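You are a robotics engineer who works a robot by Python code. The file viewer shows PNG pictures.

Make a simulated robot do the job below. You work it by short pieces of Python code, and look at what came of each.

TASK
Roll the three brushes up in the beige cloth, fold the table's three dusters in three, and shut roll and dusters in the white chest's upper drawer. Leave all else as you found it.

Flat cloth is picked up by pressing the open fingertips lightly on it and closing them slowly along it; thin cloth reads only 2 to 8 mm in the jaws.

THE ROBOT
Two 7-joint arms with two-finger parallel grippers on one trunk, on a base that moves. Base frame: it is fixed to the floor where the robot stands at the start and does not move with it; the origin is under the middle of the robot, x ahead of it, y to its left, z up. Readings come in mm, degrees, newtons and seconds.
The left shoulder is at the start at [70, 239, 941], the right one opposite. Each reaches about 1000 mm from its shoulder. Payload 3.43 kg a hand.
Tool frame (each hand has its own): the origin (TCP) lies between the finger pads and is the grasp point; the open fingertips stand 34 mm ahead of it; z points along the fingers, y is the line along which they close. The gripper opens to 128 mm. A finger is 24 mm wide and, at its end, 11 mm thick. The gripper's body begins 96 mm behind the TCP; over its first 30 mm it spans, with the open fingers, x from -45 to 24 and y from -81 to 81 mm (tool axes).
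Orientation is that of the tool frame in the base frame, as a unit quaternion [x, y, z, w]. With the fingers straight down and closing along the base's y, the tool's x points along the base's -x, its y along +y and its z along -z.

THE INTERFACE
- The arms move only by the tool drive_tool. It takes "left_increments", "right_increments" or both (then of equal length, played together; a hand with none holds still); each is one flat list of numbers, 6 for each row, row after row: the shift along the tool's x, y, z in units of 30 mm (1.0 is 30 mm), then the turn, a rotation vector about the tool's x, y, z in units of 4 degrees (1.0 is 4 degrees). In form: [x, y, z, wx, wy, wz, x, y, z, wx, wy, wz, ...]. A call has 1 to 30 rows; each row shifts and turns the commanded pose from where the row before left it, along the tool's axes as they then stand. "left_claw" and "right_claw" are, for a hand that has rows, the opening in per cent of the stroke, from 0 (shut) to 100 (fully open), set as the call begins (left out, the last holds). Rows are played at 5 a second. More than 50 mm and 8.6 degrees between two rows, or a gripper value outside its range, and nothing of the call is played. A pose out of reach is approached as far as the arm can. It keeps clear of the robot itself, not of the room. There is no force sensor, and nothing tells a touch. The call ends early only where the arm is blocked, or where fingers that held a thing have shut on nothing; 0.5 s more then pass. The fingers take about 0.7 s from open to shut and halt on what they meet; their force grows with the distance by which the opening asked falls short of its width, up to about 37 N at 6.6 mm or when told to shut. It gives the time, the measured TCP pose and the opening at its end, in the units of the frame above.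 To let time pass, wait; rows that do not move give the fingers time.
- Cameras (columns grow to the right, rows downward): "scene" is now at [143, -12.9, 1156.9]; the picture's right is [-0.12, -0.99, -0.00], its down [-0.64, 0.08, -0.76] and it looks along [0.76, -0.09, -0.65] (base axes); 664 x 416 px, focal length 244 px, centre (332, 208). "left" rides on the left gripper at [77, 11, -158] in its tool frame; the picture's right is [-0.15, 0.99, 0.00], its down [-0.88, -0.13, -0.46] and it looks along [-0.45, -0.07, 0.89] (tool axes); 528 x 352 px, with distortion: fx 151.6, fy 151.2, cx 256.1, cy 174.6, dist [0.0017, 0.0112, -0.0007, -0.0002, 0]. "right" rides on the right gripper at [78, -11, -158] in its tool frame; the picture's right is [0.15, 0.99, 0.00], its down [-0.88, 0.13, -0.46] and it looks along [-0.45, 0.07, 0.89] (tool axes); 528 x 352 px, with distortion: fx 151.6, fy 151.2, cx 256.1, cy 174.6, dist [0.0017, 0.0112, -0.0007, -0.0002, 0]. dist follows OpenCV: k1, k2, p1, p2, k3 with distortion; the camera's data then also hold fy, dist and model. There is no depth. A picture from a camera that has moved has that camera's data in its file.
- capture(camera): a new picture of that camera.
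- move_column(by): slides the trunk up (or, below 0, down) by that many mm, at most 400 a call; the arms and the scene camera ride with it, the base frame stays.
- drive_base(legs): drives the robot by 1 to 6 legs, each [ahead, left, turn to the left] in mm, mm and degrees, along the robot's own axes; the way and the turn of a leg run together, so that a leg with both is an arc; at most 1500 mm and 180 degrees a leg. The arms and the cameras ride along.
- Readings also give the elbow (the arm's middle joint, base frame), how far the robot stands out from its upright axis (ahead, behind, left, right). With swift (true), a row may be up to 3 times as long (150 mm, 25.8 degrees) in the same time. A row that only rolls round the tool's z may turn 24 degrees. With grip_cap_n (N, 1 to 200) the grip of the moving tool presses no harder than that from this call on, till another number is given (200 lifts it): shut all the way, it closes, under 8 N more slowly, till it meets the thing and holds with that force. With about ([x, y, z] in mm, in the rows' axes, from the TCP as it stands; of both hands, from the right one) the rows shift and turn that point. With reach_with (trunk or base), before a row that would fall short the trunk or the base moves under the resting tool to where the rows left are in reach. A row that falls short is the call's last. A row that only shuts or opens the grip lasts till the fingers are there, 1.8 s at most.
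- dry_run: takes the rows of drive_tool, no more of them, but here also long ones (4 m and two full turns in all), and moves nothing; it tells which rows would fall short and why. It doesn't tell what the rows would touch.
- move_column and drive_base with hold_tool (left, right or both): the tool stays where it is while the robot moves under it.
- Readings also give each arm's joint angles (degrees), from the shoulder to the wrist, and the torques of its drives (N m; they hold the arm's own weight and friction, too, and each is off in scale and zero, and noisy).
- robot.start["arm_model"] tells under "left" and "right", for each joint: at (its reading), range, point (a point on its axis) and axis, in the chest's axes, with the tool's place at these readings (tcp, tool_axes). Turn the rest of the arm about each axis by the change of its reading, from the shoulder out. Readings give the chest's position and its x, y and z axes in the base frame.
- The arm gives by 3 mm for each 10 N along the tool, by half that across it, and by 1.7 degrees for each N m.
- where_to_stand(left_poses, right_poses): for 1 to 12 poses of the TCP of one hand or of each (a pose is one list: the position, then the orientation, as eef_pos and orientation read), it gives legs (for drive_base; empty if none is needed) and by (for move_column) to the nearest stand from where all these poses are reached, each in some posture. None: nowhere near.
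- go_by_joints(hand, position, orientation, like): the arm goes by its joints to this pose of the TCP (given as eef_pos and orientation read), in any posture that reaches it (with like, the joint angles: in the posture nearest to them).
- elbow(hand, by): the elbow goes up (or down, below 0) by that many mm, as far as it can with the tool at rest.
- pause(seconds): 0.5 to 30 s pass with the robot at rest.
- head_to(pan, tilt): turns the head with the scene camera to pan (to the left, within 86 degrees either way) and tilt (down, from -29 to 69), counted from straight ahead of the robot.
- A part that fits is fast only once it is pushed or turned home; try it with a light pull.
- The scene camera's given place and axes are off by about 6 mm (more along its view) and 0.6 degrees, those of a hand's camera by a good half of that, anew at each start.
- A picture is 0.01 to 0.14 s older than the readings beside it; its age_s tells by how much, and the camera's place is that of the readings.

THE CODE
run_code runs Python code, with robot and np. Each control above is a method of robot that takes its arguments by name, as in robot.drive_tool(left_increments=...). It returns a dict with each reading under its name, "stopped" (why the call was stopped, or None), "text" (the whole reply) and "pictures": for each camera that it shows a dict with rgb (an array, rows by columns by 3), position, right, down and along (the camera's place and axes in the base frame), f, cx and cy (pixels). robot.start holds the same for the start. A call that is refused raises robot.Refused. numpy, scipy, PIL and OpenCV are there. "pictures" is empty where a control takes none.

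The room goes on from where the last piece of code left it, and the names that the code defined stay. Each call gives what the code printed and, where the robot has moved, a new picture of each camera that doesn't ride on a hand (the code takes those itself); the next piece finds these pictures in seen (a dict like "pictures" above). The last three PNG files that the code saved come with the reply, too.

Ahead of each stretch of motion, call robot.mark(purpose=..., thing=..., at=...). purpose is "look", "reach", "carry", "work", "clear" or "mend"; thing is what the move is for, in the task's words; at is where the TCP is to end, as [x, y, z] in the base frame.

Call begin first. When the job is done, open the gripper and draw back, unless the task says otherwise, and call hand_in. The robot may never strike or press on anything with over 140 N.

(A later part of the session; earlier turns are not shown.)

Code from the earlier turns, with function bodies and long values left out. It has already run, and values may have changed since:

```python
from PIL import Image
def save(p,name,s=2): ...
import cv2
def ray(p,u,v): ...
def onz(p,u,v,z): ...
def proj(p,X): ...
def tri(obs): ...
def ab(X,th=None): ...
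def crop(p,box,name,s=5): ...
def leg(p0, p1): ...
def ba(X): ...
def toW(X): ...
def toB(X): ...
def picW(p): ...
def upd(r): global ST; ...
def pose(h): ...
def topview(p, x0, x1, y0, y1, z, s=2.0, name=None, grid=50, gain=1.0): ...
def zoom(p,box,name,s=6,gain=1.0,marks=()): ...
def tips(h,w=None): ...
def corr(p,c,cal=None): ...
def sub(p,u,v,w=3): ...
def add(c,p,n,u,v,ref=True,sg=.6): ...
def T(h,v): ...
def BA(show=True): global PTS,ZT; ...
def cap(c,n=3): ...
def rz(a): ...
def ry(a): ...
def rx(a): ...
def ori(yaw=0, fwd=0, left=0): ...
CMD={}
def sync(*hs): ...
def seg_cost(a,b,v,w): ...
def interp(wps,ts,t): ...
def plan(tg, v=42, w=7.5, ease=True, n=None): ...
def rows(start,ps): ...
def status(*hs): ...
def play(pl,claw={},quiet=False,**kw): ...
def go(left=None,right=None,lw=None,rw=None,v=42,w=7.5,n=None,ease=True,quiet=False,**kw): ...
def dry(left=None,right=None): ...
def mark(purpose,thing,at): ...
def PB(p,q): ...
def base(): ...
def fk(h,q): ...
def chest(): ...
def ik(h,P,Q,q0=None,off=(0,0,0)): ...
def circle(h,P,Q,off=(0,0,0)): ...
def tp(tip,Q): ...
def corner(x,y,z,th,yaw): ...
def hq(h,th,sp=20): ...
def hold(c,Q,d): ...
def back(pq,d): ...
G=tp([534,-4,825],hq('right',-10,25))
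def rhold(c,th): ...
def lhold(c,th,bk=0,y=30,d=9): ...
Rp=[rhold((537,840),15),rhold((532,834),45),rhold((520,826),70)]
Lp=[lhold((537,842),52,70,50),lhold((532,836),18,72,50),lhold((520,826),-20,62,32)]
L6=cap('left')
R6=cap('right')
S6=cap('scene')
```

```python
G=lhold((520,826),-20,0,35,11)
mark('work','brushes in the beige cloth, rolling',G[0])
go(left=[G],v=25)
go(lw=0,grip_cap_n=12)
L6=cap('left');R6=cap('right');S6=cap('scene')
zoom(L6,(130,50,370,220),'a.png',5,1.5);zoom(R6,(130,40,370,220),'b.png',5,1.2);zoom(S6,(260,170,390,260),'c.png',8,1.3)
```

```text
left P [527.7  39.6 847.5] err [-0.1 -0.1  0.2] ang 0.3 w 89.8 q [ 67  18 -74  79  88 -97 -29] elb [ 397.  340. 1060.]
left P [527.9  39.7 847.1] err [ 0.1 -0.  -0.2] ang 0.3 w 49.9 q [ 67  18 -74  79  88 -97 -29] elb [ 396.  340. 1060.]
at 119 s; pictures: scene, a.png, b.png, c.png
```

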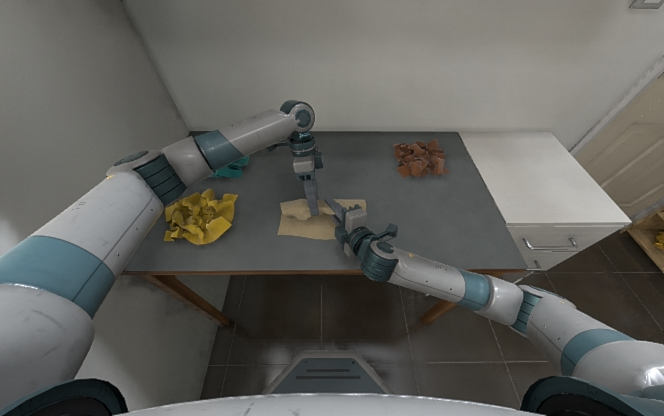

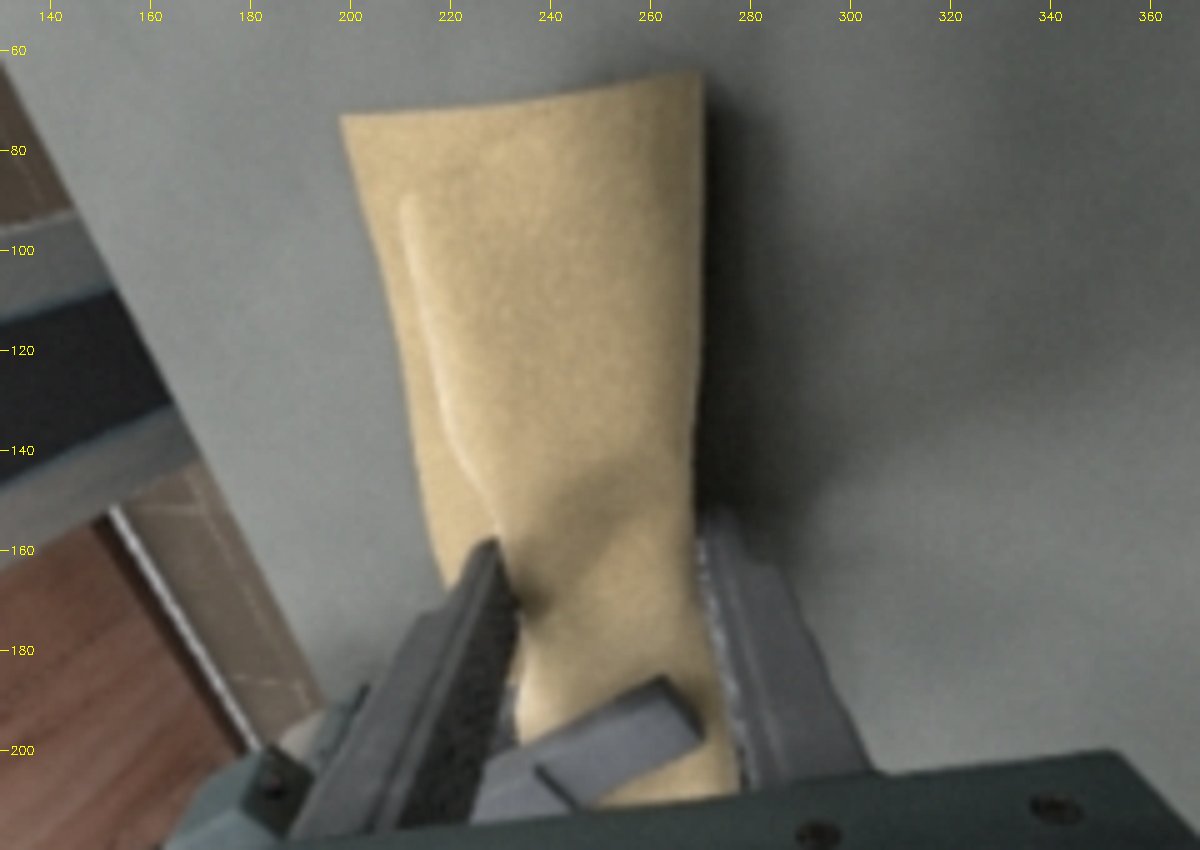

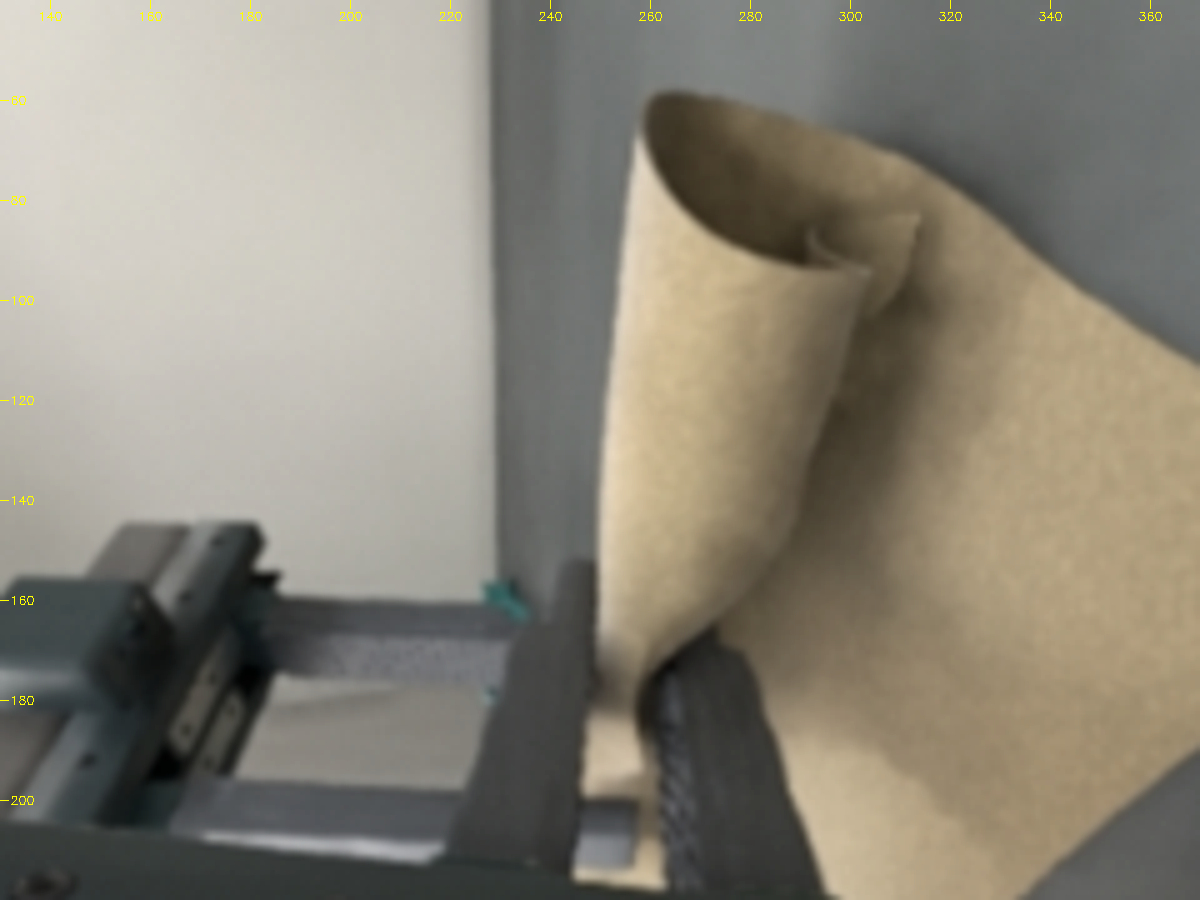

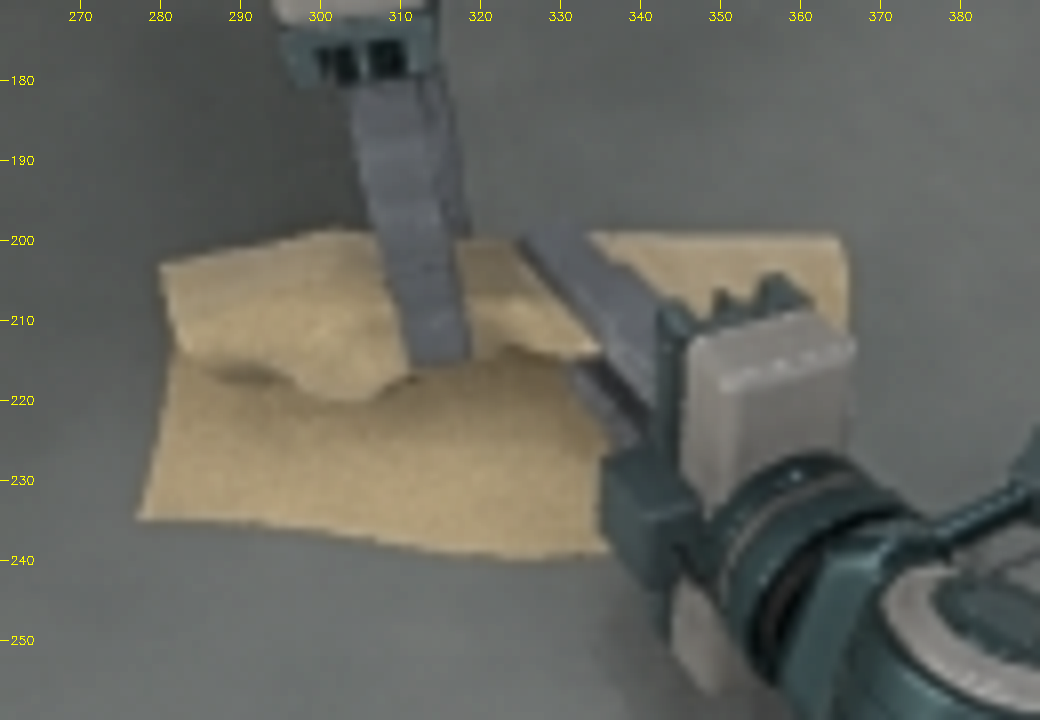

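```python
go(rw=25,quiet=True)
go(right=[back(CMD['right'],72)],v=25,quiet=True)
go(left=[lhold((517,812),-10,0,35,11),lhold((515,799),0,0,35,11)],v=14,w=6,quiet=True)
L6=cap('left');R6=cap('right');S6=cap('scene');status()
zoom(L6,(130,40,370,220),'a.png',5,1.5);zoom(R6,(130,60,370,240),'b.png',5,1.2);zoom(S6,(260,170,390,260),'c.png',8,1.3)
```

```text
STOPPED stopped in row 4 (left hand): the held thing left the tool; the commanded pose is now the measured one
left P [518.7  39.2 831.2] err [ 3.7 -0.5  9.5] ang 6.3 w 35.7 q [ 65  22 -76  93  76 -90 -22] elb [ 383.  371. 1049.]
Traceback (most recent call last):
  File "code44", line 4, in <module>
    go(left=[lhold((517,812),-10,0,35,11),lhold((515,799),0,0,35,11)],v=14,w=6,quiet=True)
    ~~^^^^^^^^^^^^^^^^^^^^^^^^^^^^^^^^^^^^^^^^^^^^^^^^^^^^^^^^^^^^^^^^^^^^^^^^^^^^^^^^^^^^
  File "code12", line 63, in go
    return play(plan(tg,v,w,ease,n),cl,quiet,**kw)
  File "code12", line 53, in play
    print('STOPPED',r['stopped']);status(*pl);sync(*pl);raise RuntimeError('stopped')
                                                        ^^^^^^^^^^^^^^^^^^^^^^^^^^^^^
RuntimeError: stopped
at 123 s; pictures: scene
```

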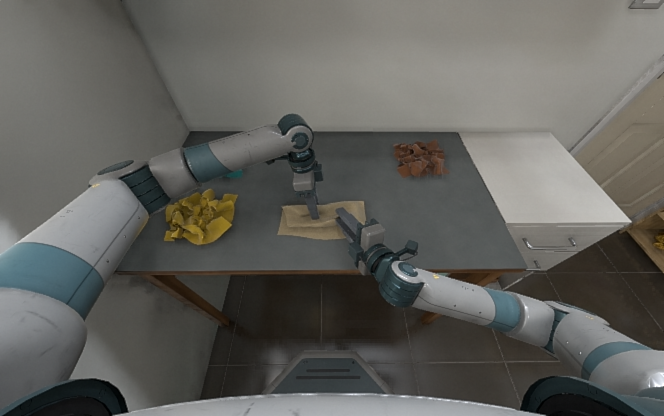

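```python
L6=cap('left');R6=cap('right');S6=cap('scene');upd(robot.pause(seconds=0.5)) if False else None;status()
zoom(L6,(130,40,370,220),'a.png',5,1.5);zoom(R6,(130,60,370,240),'b.png',5,1.2);zoom(S6,(260,170,390,260),'c.png',8,1.3)
```

```text
left P [518.7  39.2 831.2] err [0. 0. 0.] ang 0.0 w 35.7 q [ 65  22 -76  93  76 -90 -22] elb [ 383.  371. 1049.]
right P [446.8 -48.8 851.3] err [ 1.1 -0.  -1.7] ang 0.2 w 25.1 q [ 23  37 -70 132 -26 -59 -18] elb [ 158. -473.  884.]
at 125 s; pictures: a.png, b.png, c.png
```

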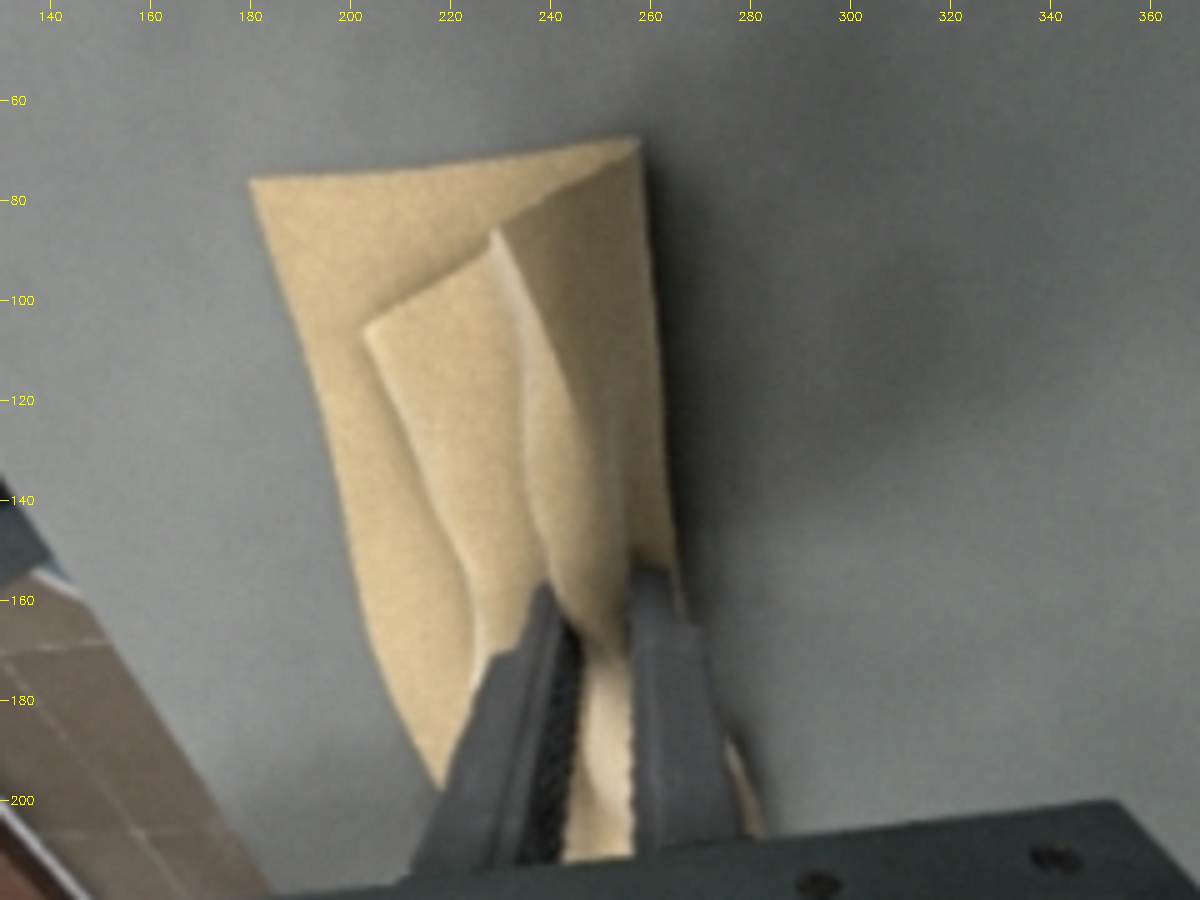

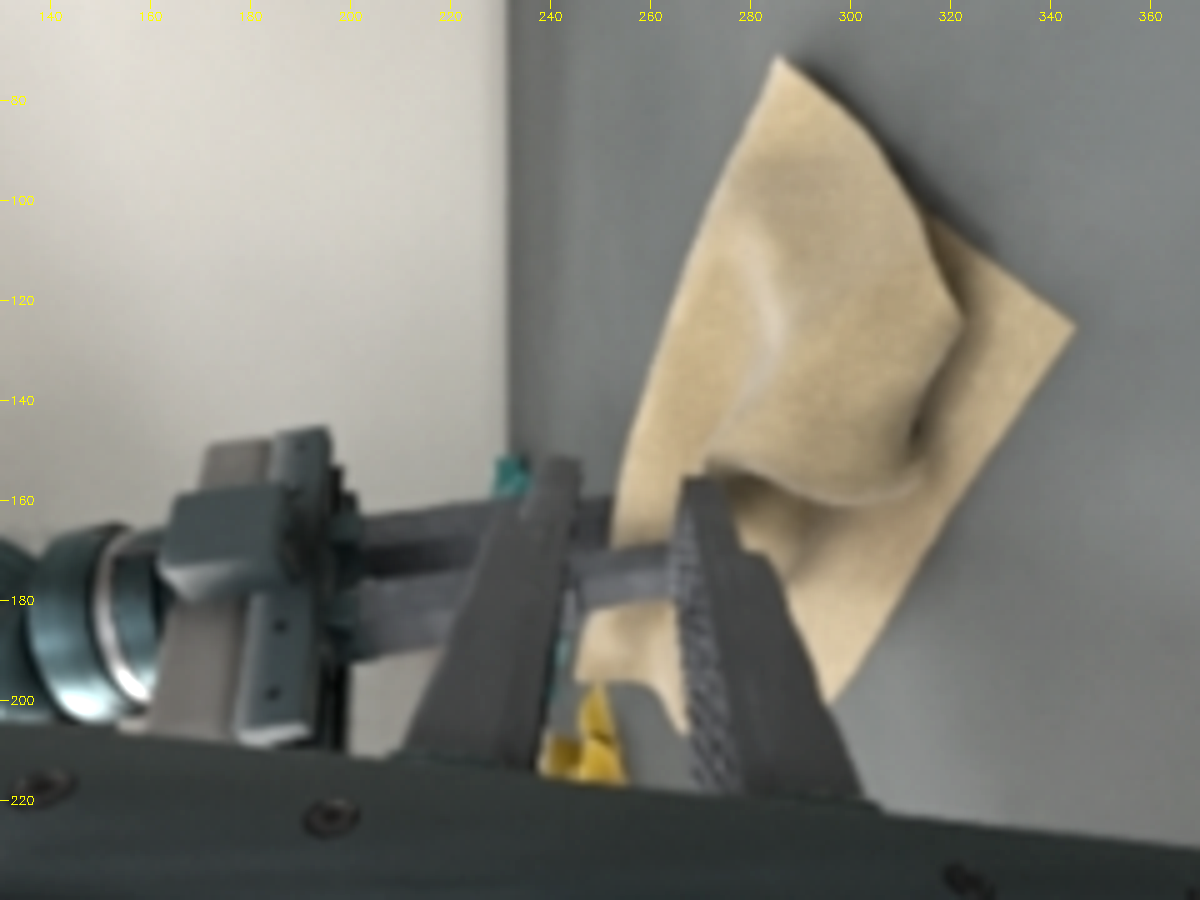

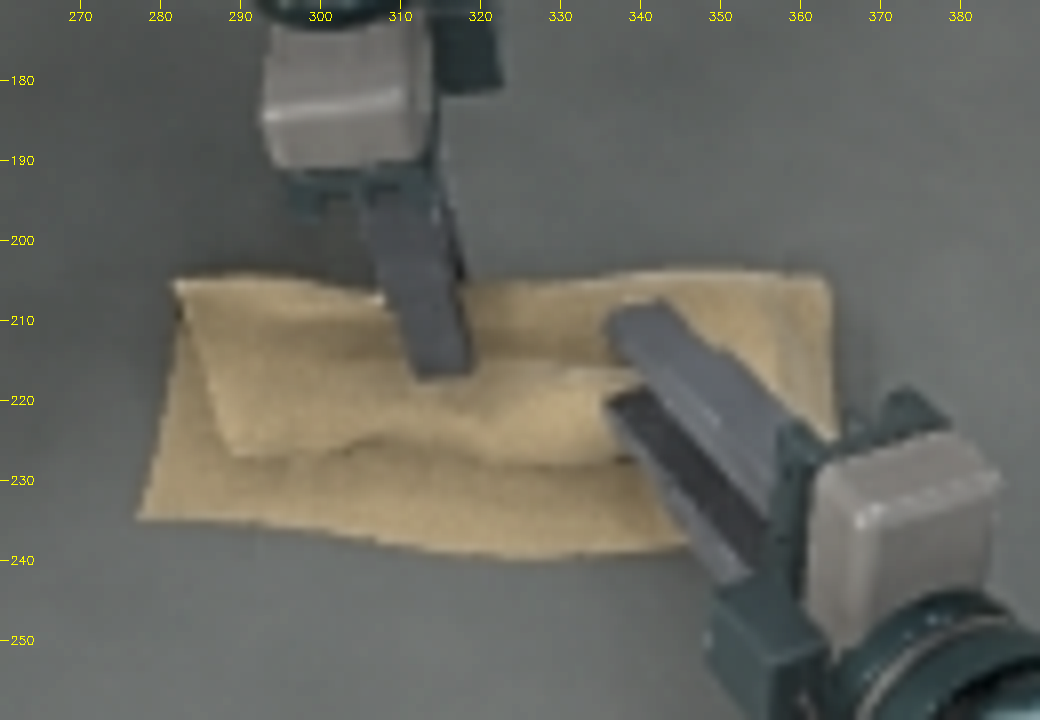

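```python
upd(robot.pause(seconds=0.5));status()
L6=cap('left',5);R6=cap('right',5);S6=cap('scene',5)
def enh(name,lo=None):
    im=np.array(Image.open(name));lab=cv2.cvtColor(im,cv2.COLOR_RGB2LAB);lab[...,0]=cv2.createCLAHE(4,(4,4)).apply(lab[...,0]);Image.fromarray(cv2.cvtColor(lab,cv2.COLOR_LAB2RGB)).save(name)
topview(L6,420,600,-140,160,792,4,'a.png',gain=1.3,grid=25);topview(R6,420,600,-140,160,792,4,'b.png',gain=1.1,grid=25);topview(S6,420,600,-140,160,792,4,'c.png',gain=1.2,grid=25)
for n in'abc':enh(n+'.png')
```

```text
left P [518.3  39.6 830.9] err [-0.5  0.4 -0.3] ang 0.3 w 15.0 q [ 65  23 -76  93  76 -90 -22] elb [ 383.  371. 1048.]
right P [446.3 -48.6 851.9] err [ 0.6  0.1 -1.1] ang 0.2 w 25.1 q [ 23  37 -70 132 -26 -60 -18] elb [ 158. -473.  884.]
at 125 s; pictures: scene, a.png, b.png, c.png
```

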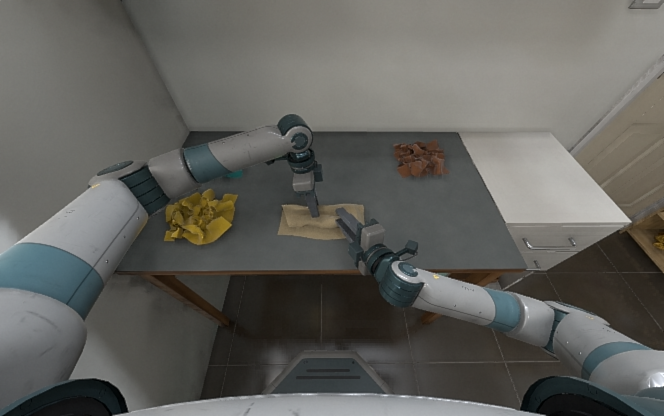

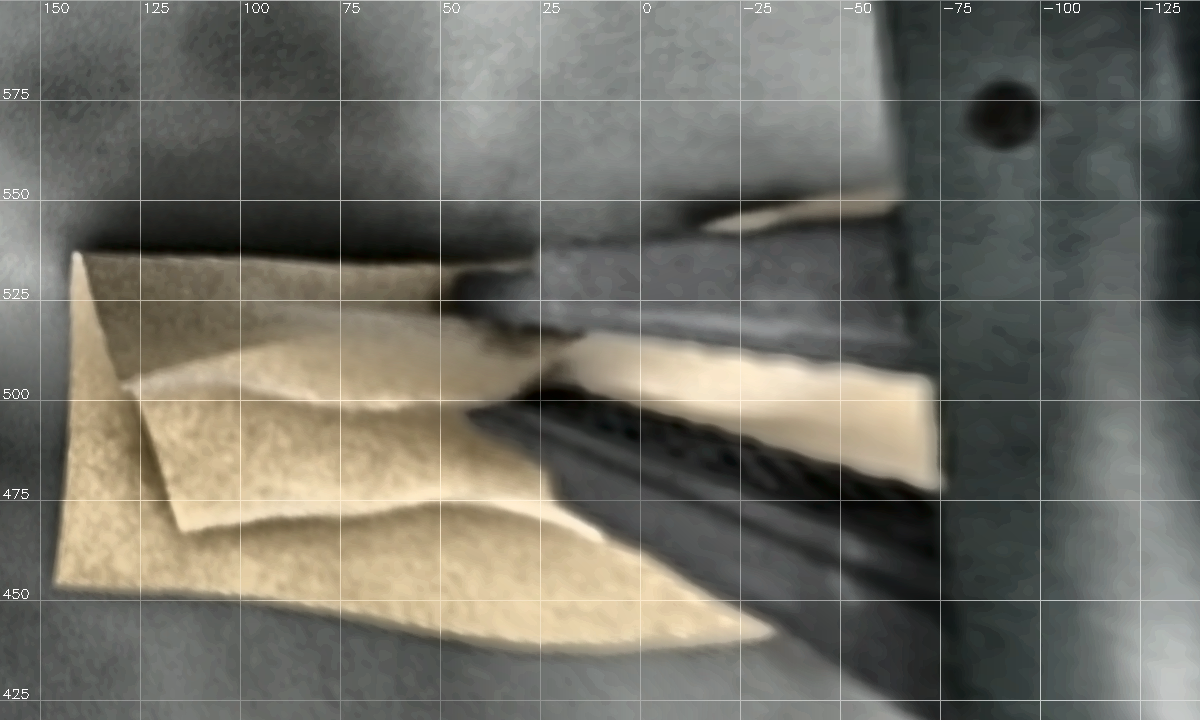

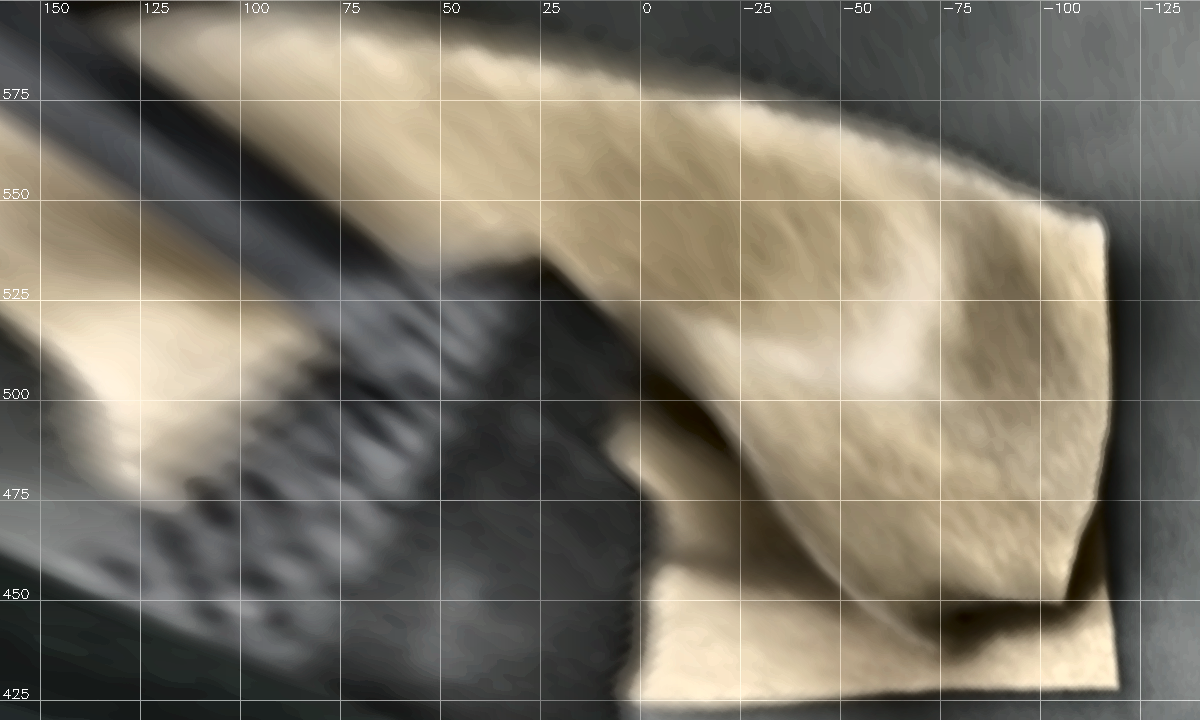

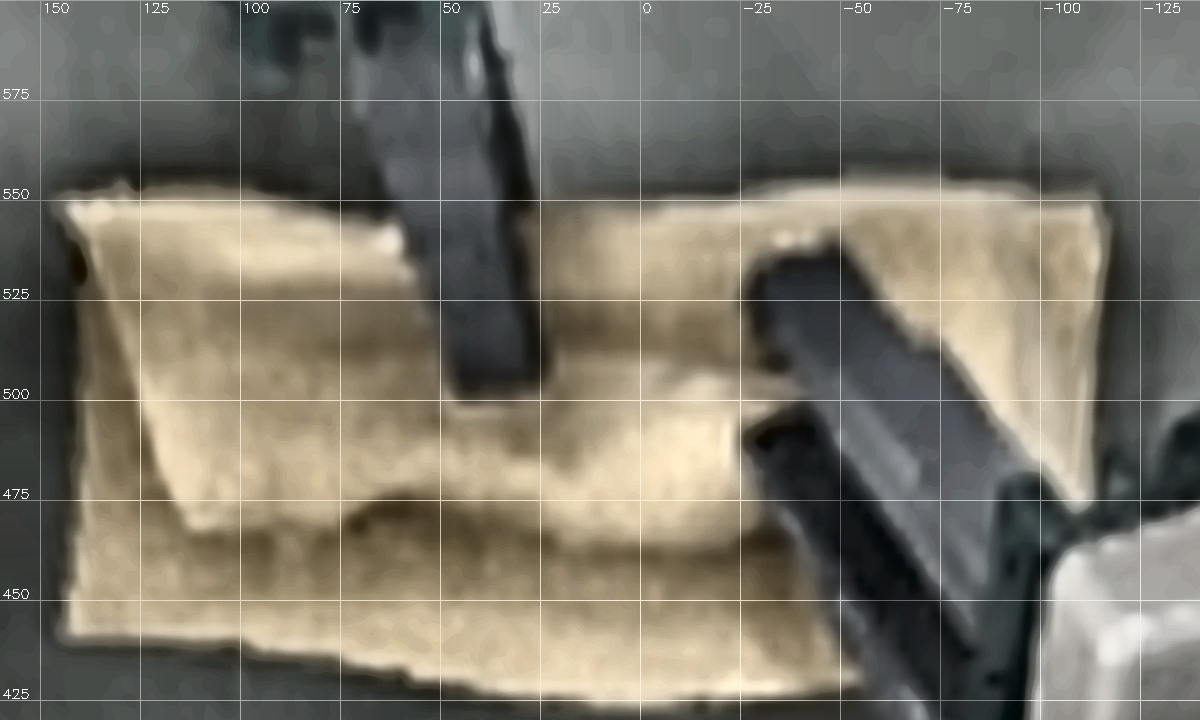

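```python
sync()
mark('mend','brushes in the beige cloth',[505,35,862])
go(lw=30,quiet=True)
go(left=[tp([514,33,822],hq('left',-3,8)),tp([503,30,832],hq('left',0,8))],v=20)
L6=cap('left',5);R6=cap('right',5);S6=cap('scene',5)
topview(L6,420,600,-140,160,792,4,'a.png',gain=1.3,grid=25);zoom(R6,(200,60,370,240),'b.png',5,1.2);topview(S6,420,600,-140,160,792,4,'c.png',gain=1.2,grid=25)
for n in'abc':enh(n+'.png')
```

```text
left P [503.6  35.  865.3] err [ 0.6  0.2 -0.4] ang 0.3 w 30.0 q [ 67  24 -76 103  72 -91 -15] elb [ 383.  383. 1061.]
at 127 s; pictures: scene, a.png, b.png, c.png
```

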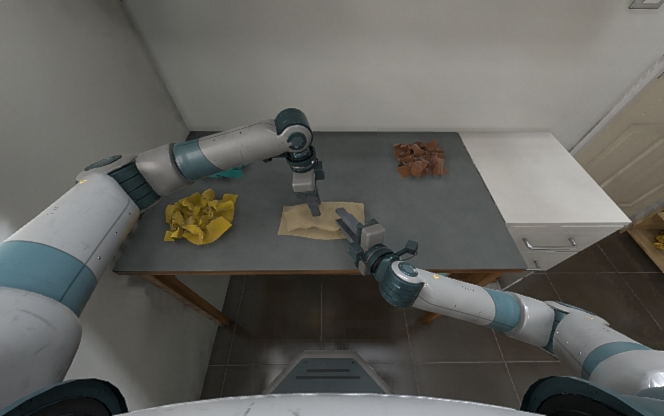

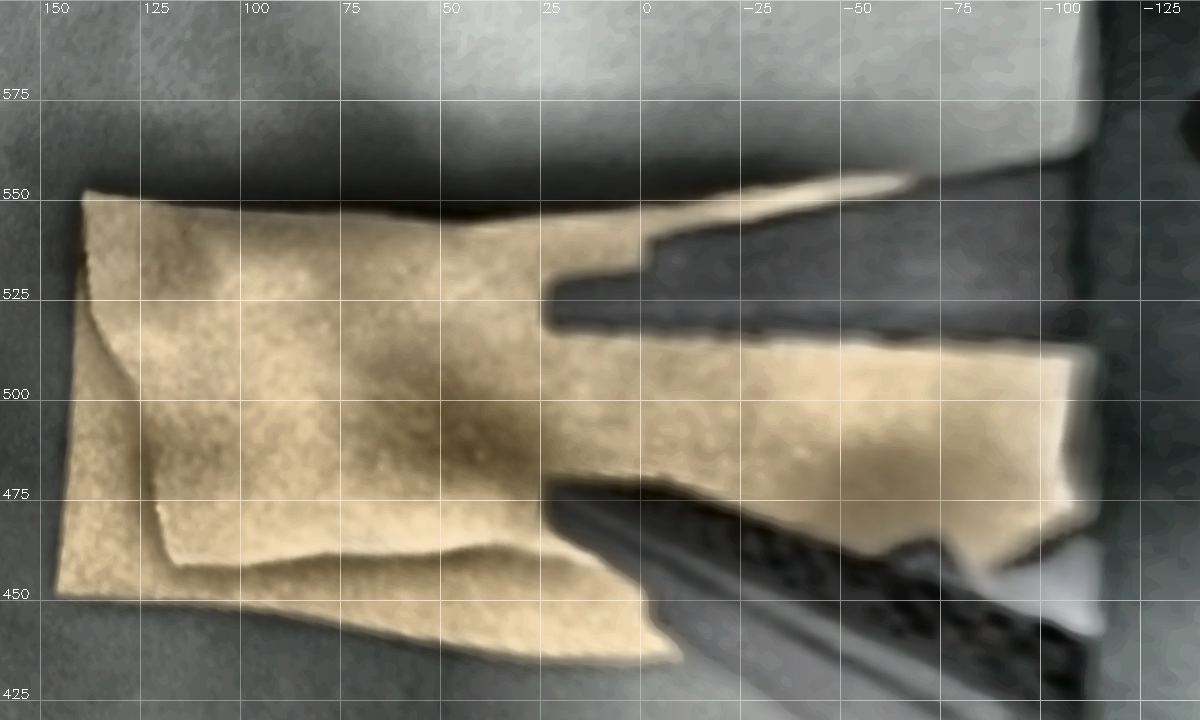

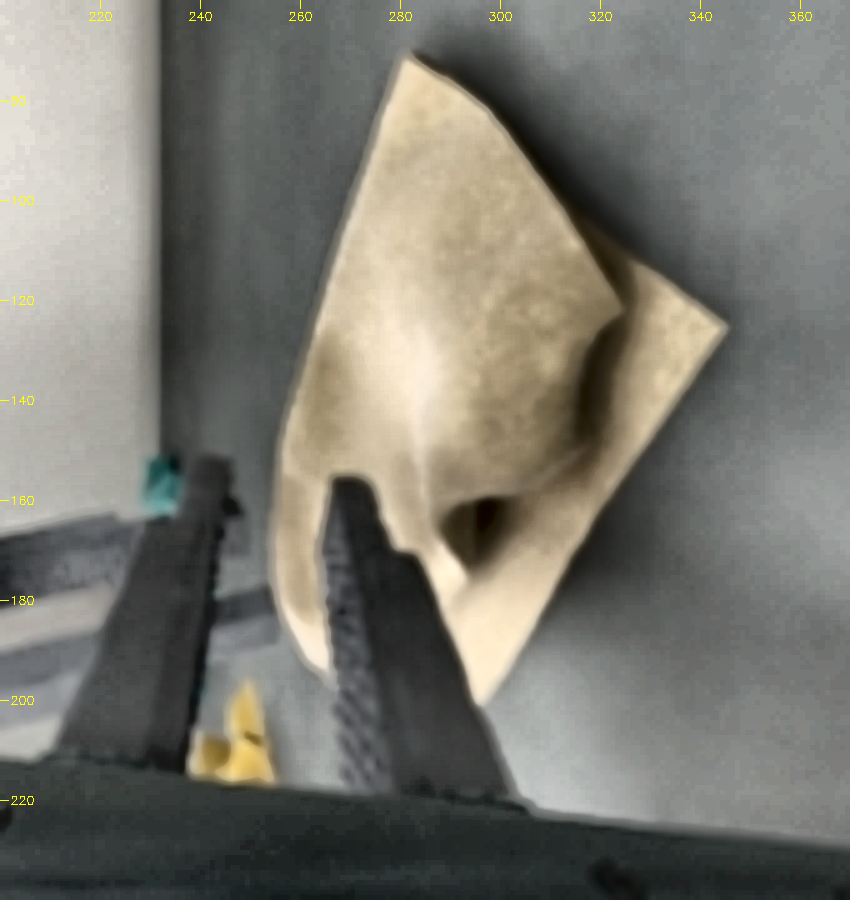

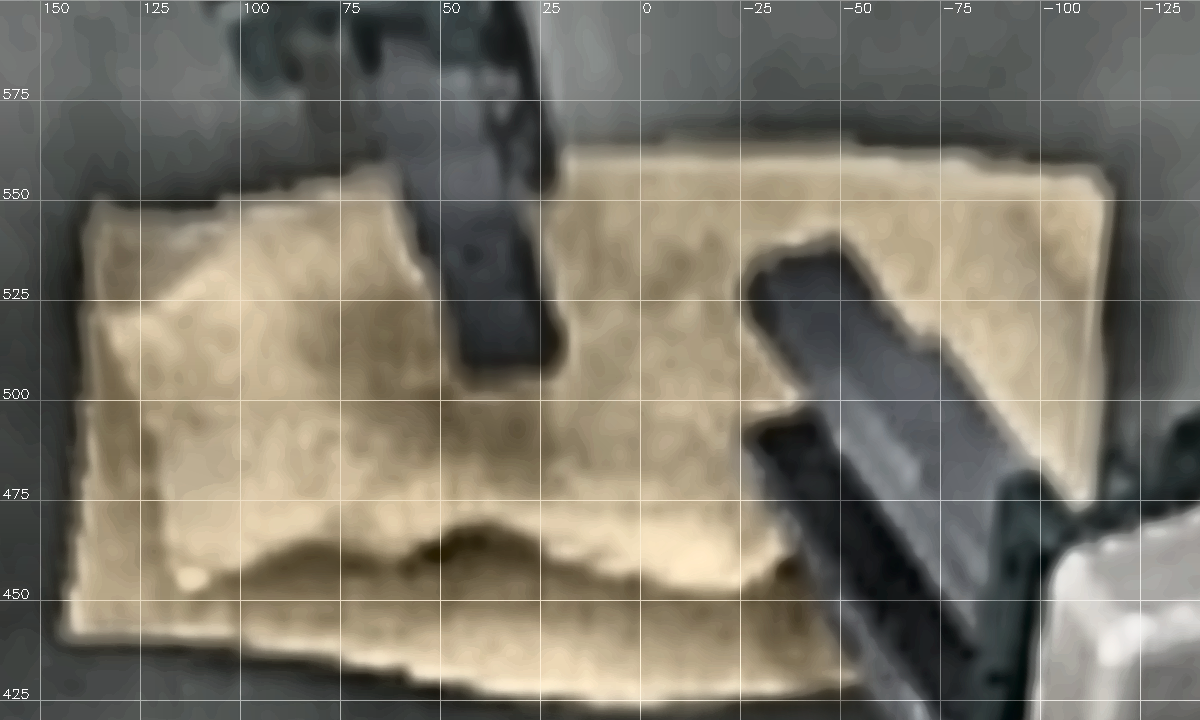

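```python
mark('mend','beige cloth, loose top layer',[468,80,840])
go(left=[tp([490,55,834],hq('left',0,5)),tp([468,80,822],hq('left',0,0))],right=[tp([468,-60,850],hq('right',35,12)),tp([462,-75,835],hq('right',0,0))],lw=36,rw=40,w=8)
L6=cap('left',5);R6=cap('right',5);S6=cap('scene',5)
topview(L6,400,600,-140,160,790,4,'a.png',gain=1.3,grid=25);topview(R6,400,600,-140,160,790,4,'b.png',gain=1.1,grid=25);zoom(S6,(260,170,390,260),'c.png',8,1.3)
for n in'ab':enh(n+'.png')
```

```text
left P [468.1  80.  855.6] err [ 0.1  0.  -0.4] ang 0.4 w 36.0 q [ 67  27 -79 110  71 -97 -10] elb [ 375.  404. 1064.]
right P [461.4 -74.5 869.4] err [-0.6  0.5  0.4] ang 0.2 w 40.0 q [  59   23  -66  111   65 -109  -12] elb [ 358. -383. 1012.]
at 130 s; pictures: scene, c.png, a.png, b.png
```

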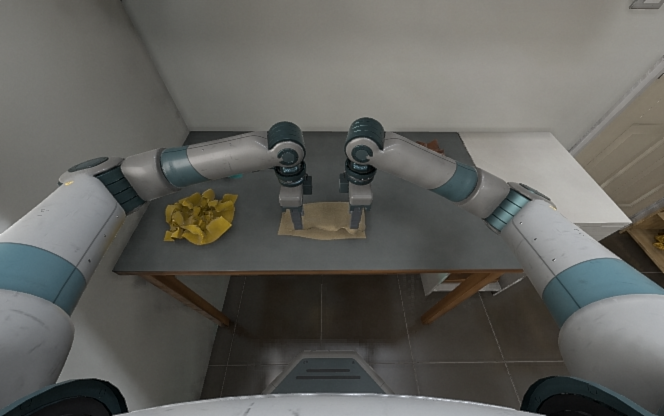

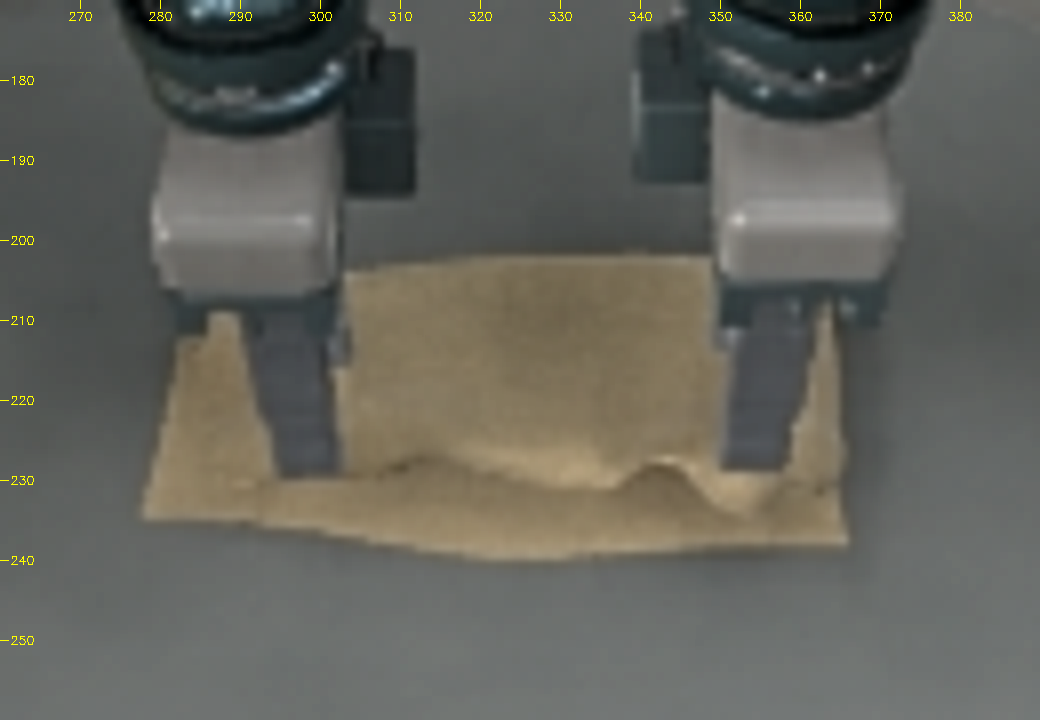

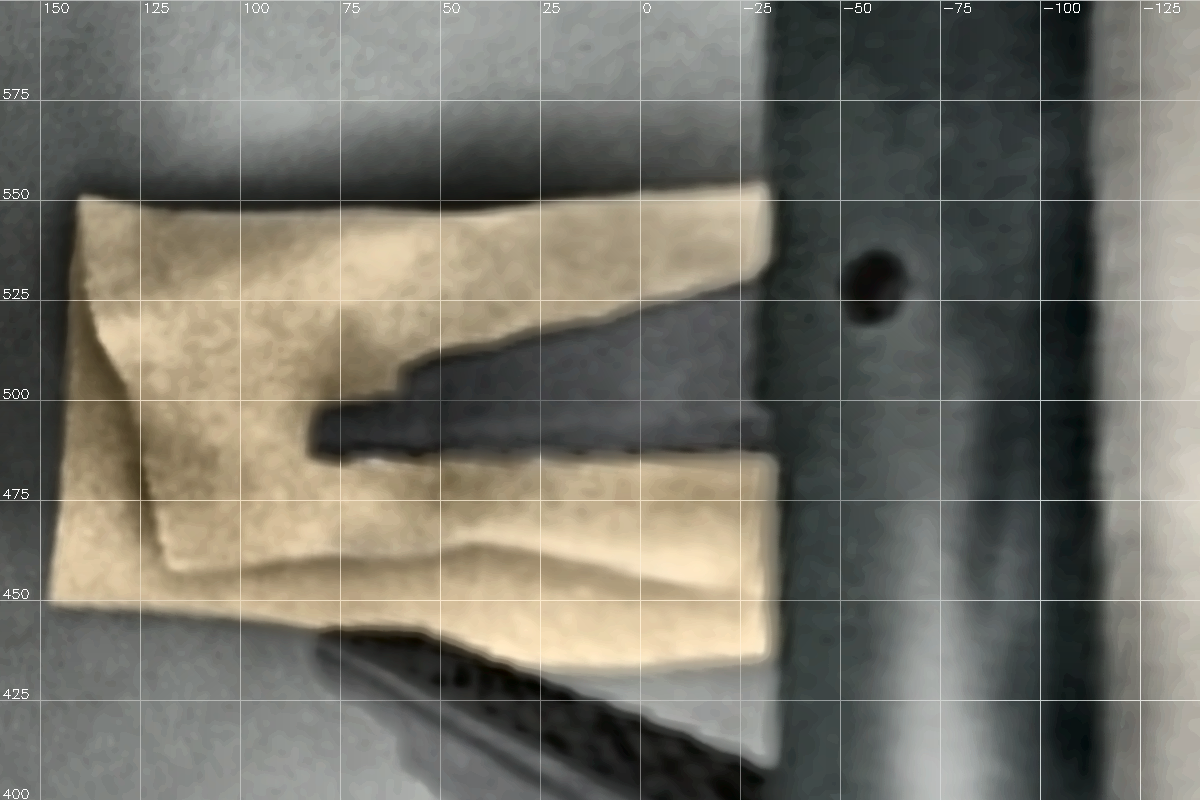

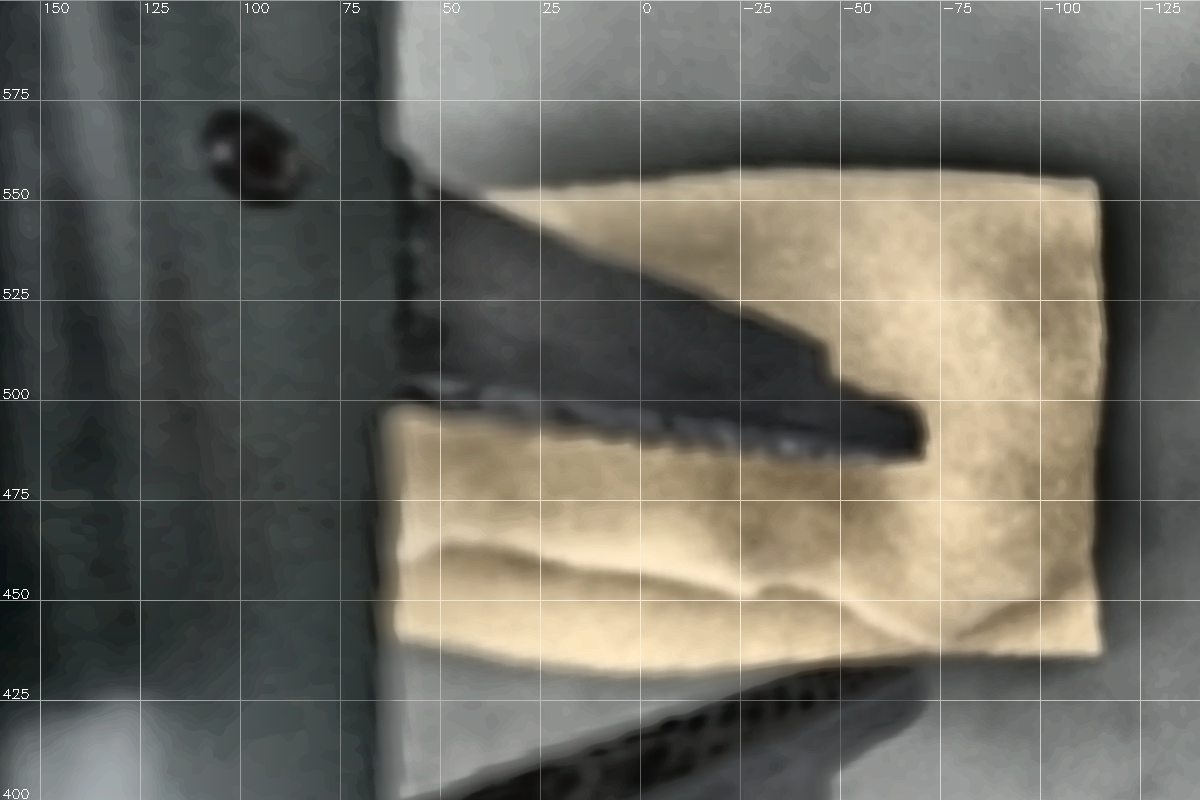

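```python
go(left=[tp([470,80,785.3],hq('left',0,0))],right=[tp([452,-75,785.3],hq('right',0,0))],v=20)
go(lw=0,rw=0,grip_cap_n=15)
L6=cap('left');R6=cap('right')
zoom(L6,(150,80,370,220),'a.png',5,1.5);zoom(R6,(150,80,370,220),'b.png',5,1.2)
```

```text
left P [470.4  80.2 830.9] err [ 0.4  0.2 11.6] ang 1.1 w 35.9 q [ 65  27 -80 108  67 -94 -11] elb [ 370.  405. 1051.]
right P [452.7 -75.1 830.2] err [ 0.7 -0.1 10.9] ang 2.0 w 40.2 q [ 61  26 -76 111  64 -99 -10] elb [ 358. -399. 1023.]
left P [471.6  79.3 831.3] err [ 1.6 -0.7 12. ] ang 0.9 w 0.0 q [ 65  28 -80 108  68 -94 -12] elb [ 370.  405. 1050.]
right P [453.3 -74.5 826.8] err [1.3 0.5 7.5] ang 0.9 w 11.2 q [ 60  25 -76 110  64 -99 -10] elb [ 357. -398. 1022.]
at 134 s; pictures: scene, a.png, b.png
```

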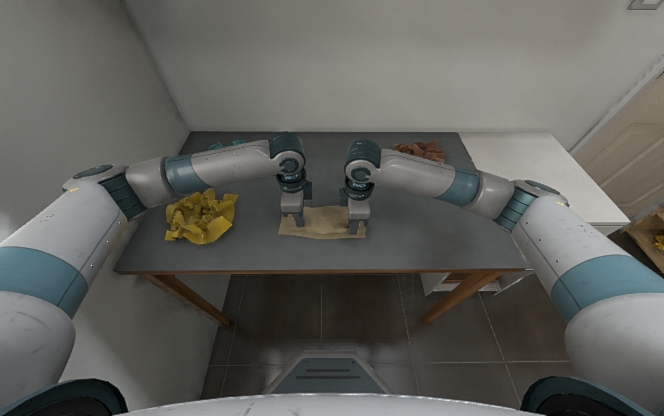

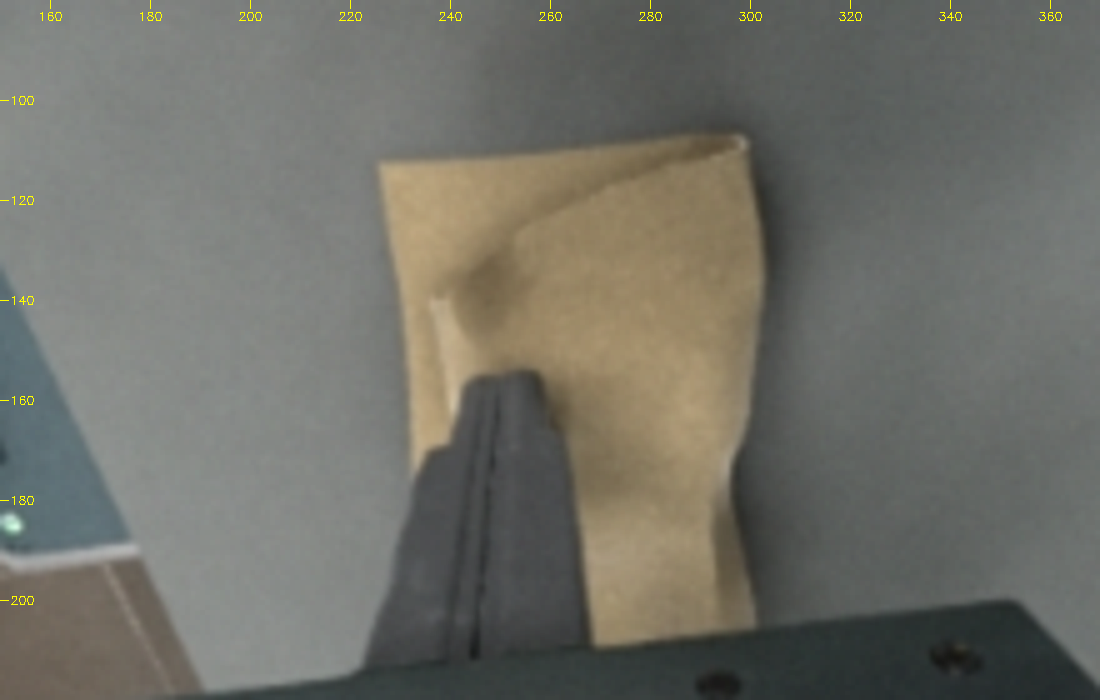

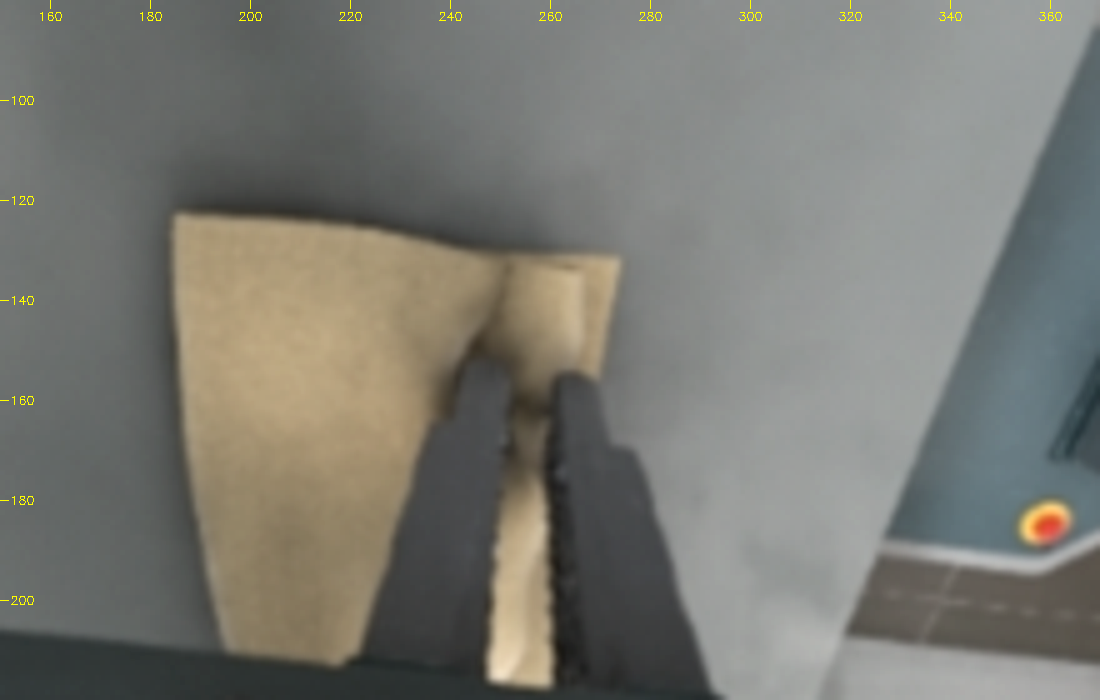

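```python
mark('mend','brushes in the beige cloth',[425,8,850])
go(left=[tp([471,80,798],hq('left',0,0))],right=[tp([453,-75,794],hq('right',0,0))],rw=24,n=2,quiet=True)
Lp=[tp([465,70,830],ori(-100,-2)),tp([440,25,835],ori(-170,-8))]
Rp=[tp([450,-78,830],ori(95,5)),tp([400,-110,835],ori(170,40))]
dry(Lp,Rp)
go(left=Lp,right=Rp,lw=96,w=8.2)
L6=cap('left',5);R6=cap('right',5);S6=cap('scene',5)
topview(L6,400,600,-140,160,792,4,'a.png',gain=1.3,grid=25);zoom(R6,(90,80,330,230),'b.png',5,1.2);zoom(S6,(260,170,390,260),'c.png',8,1.3)
for n in'ab':enh(n+'.png')
```

```text
right hand would fall short: row 2 (row 2: joint 4 at its end (1 is at the shoulder); short by 3.0 mm and 2.0 degrees; the last pose is in reach with the trunk moved by 50.0 mm; with reach_with the robot looks for a place from which the rows are in reach)
left P [444.9  25.5 867.1] err [ 0.1  0.5 -1.6] ang 0.5 w 95.8 q [ 72  20 -83 105  82 -96 -86] elb [ 402.  355. 1087.]
right P [ 381.6 -108.2  861. ] err [ 3.4  1.8 -0. ] ang 2.5 w 24.3 q [  78   24 -117  144   26 -105  -44] elb [ 396. -391. 1115.]
at 138 s; pictures: scene, c.png, a.png, b.png
```

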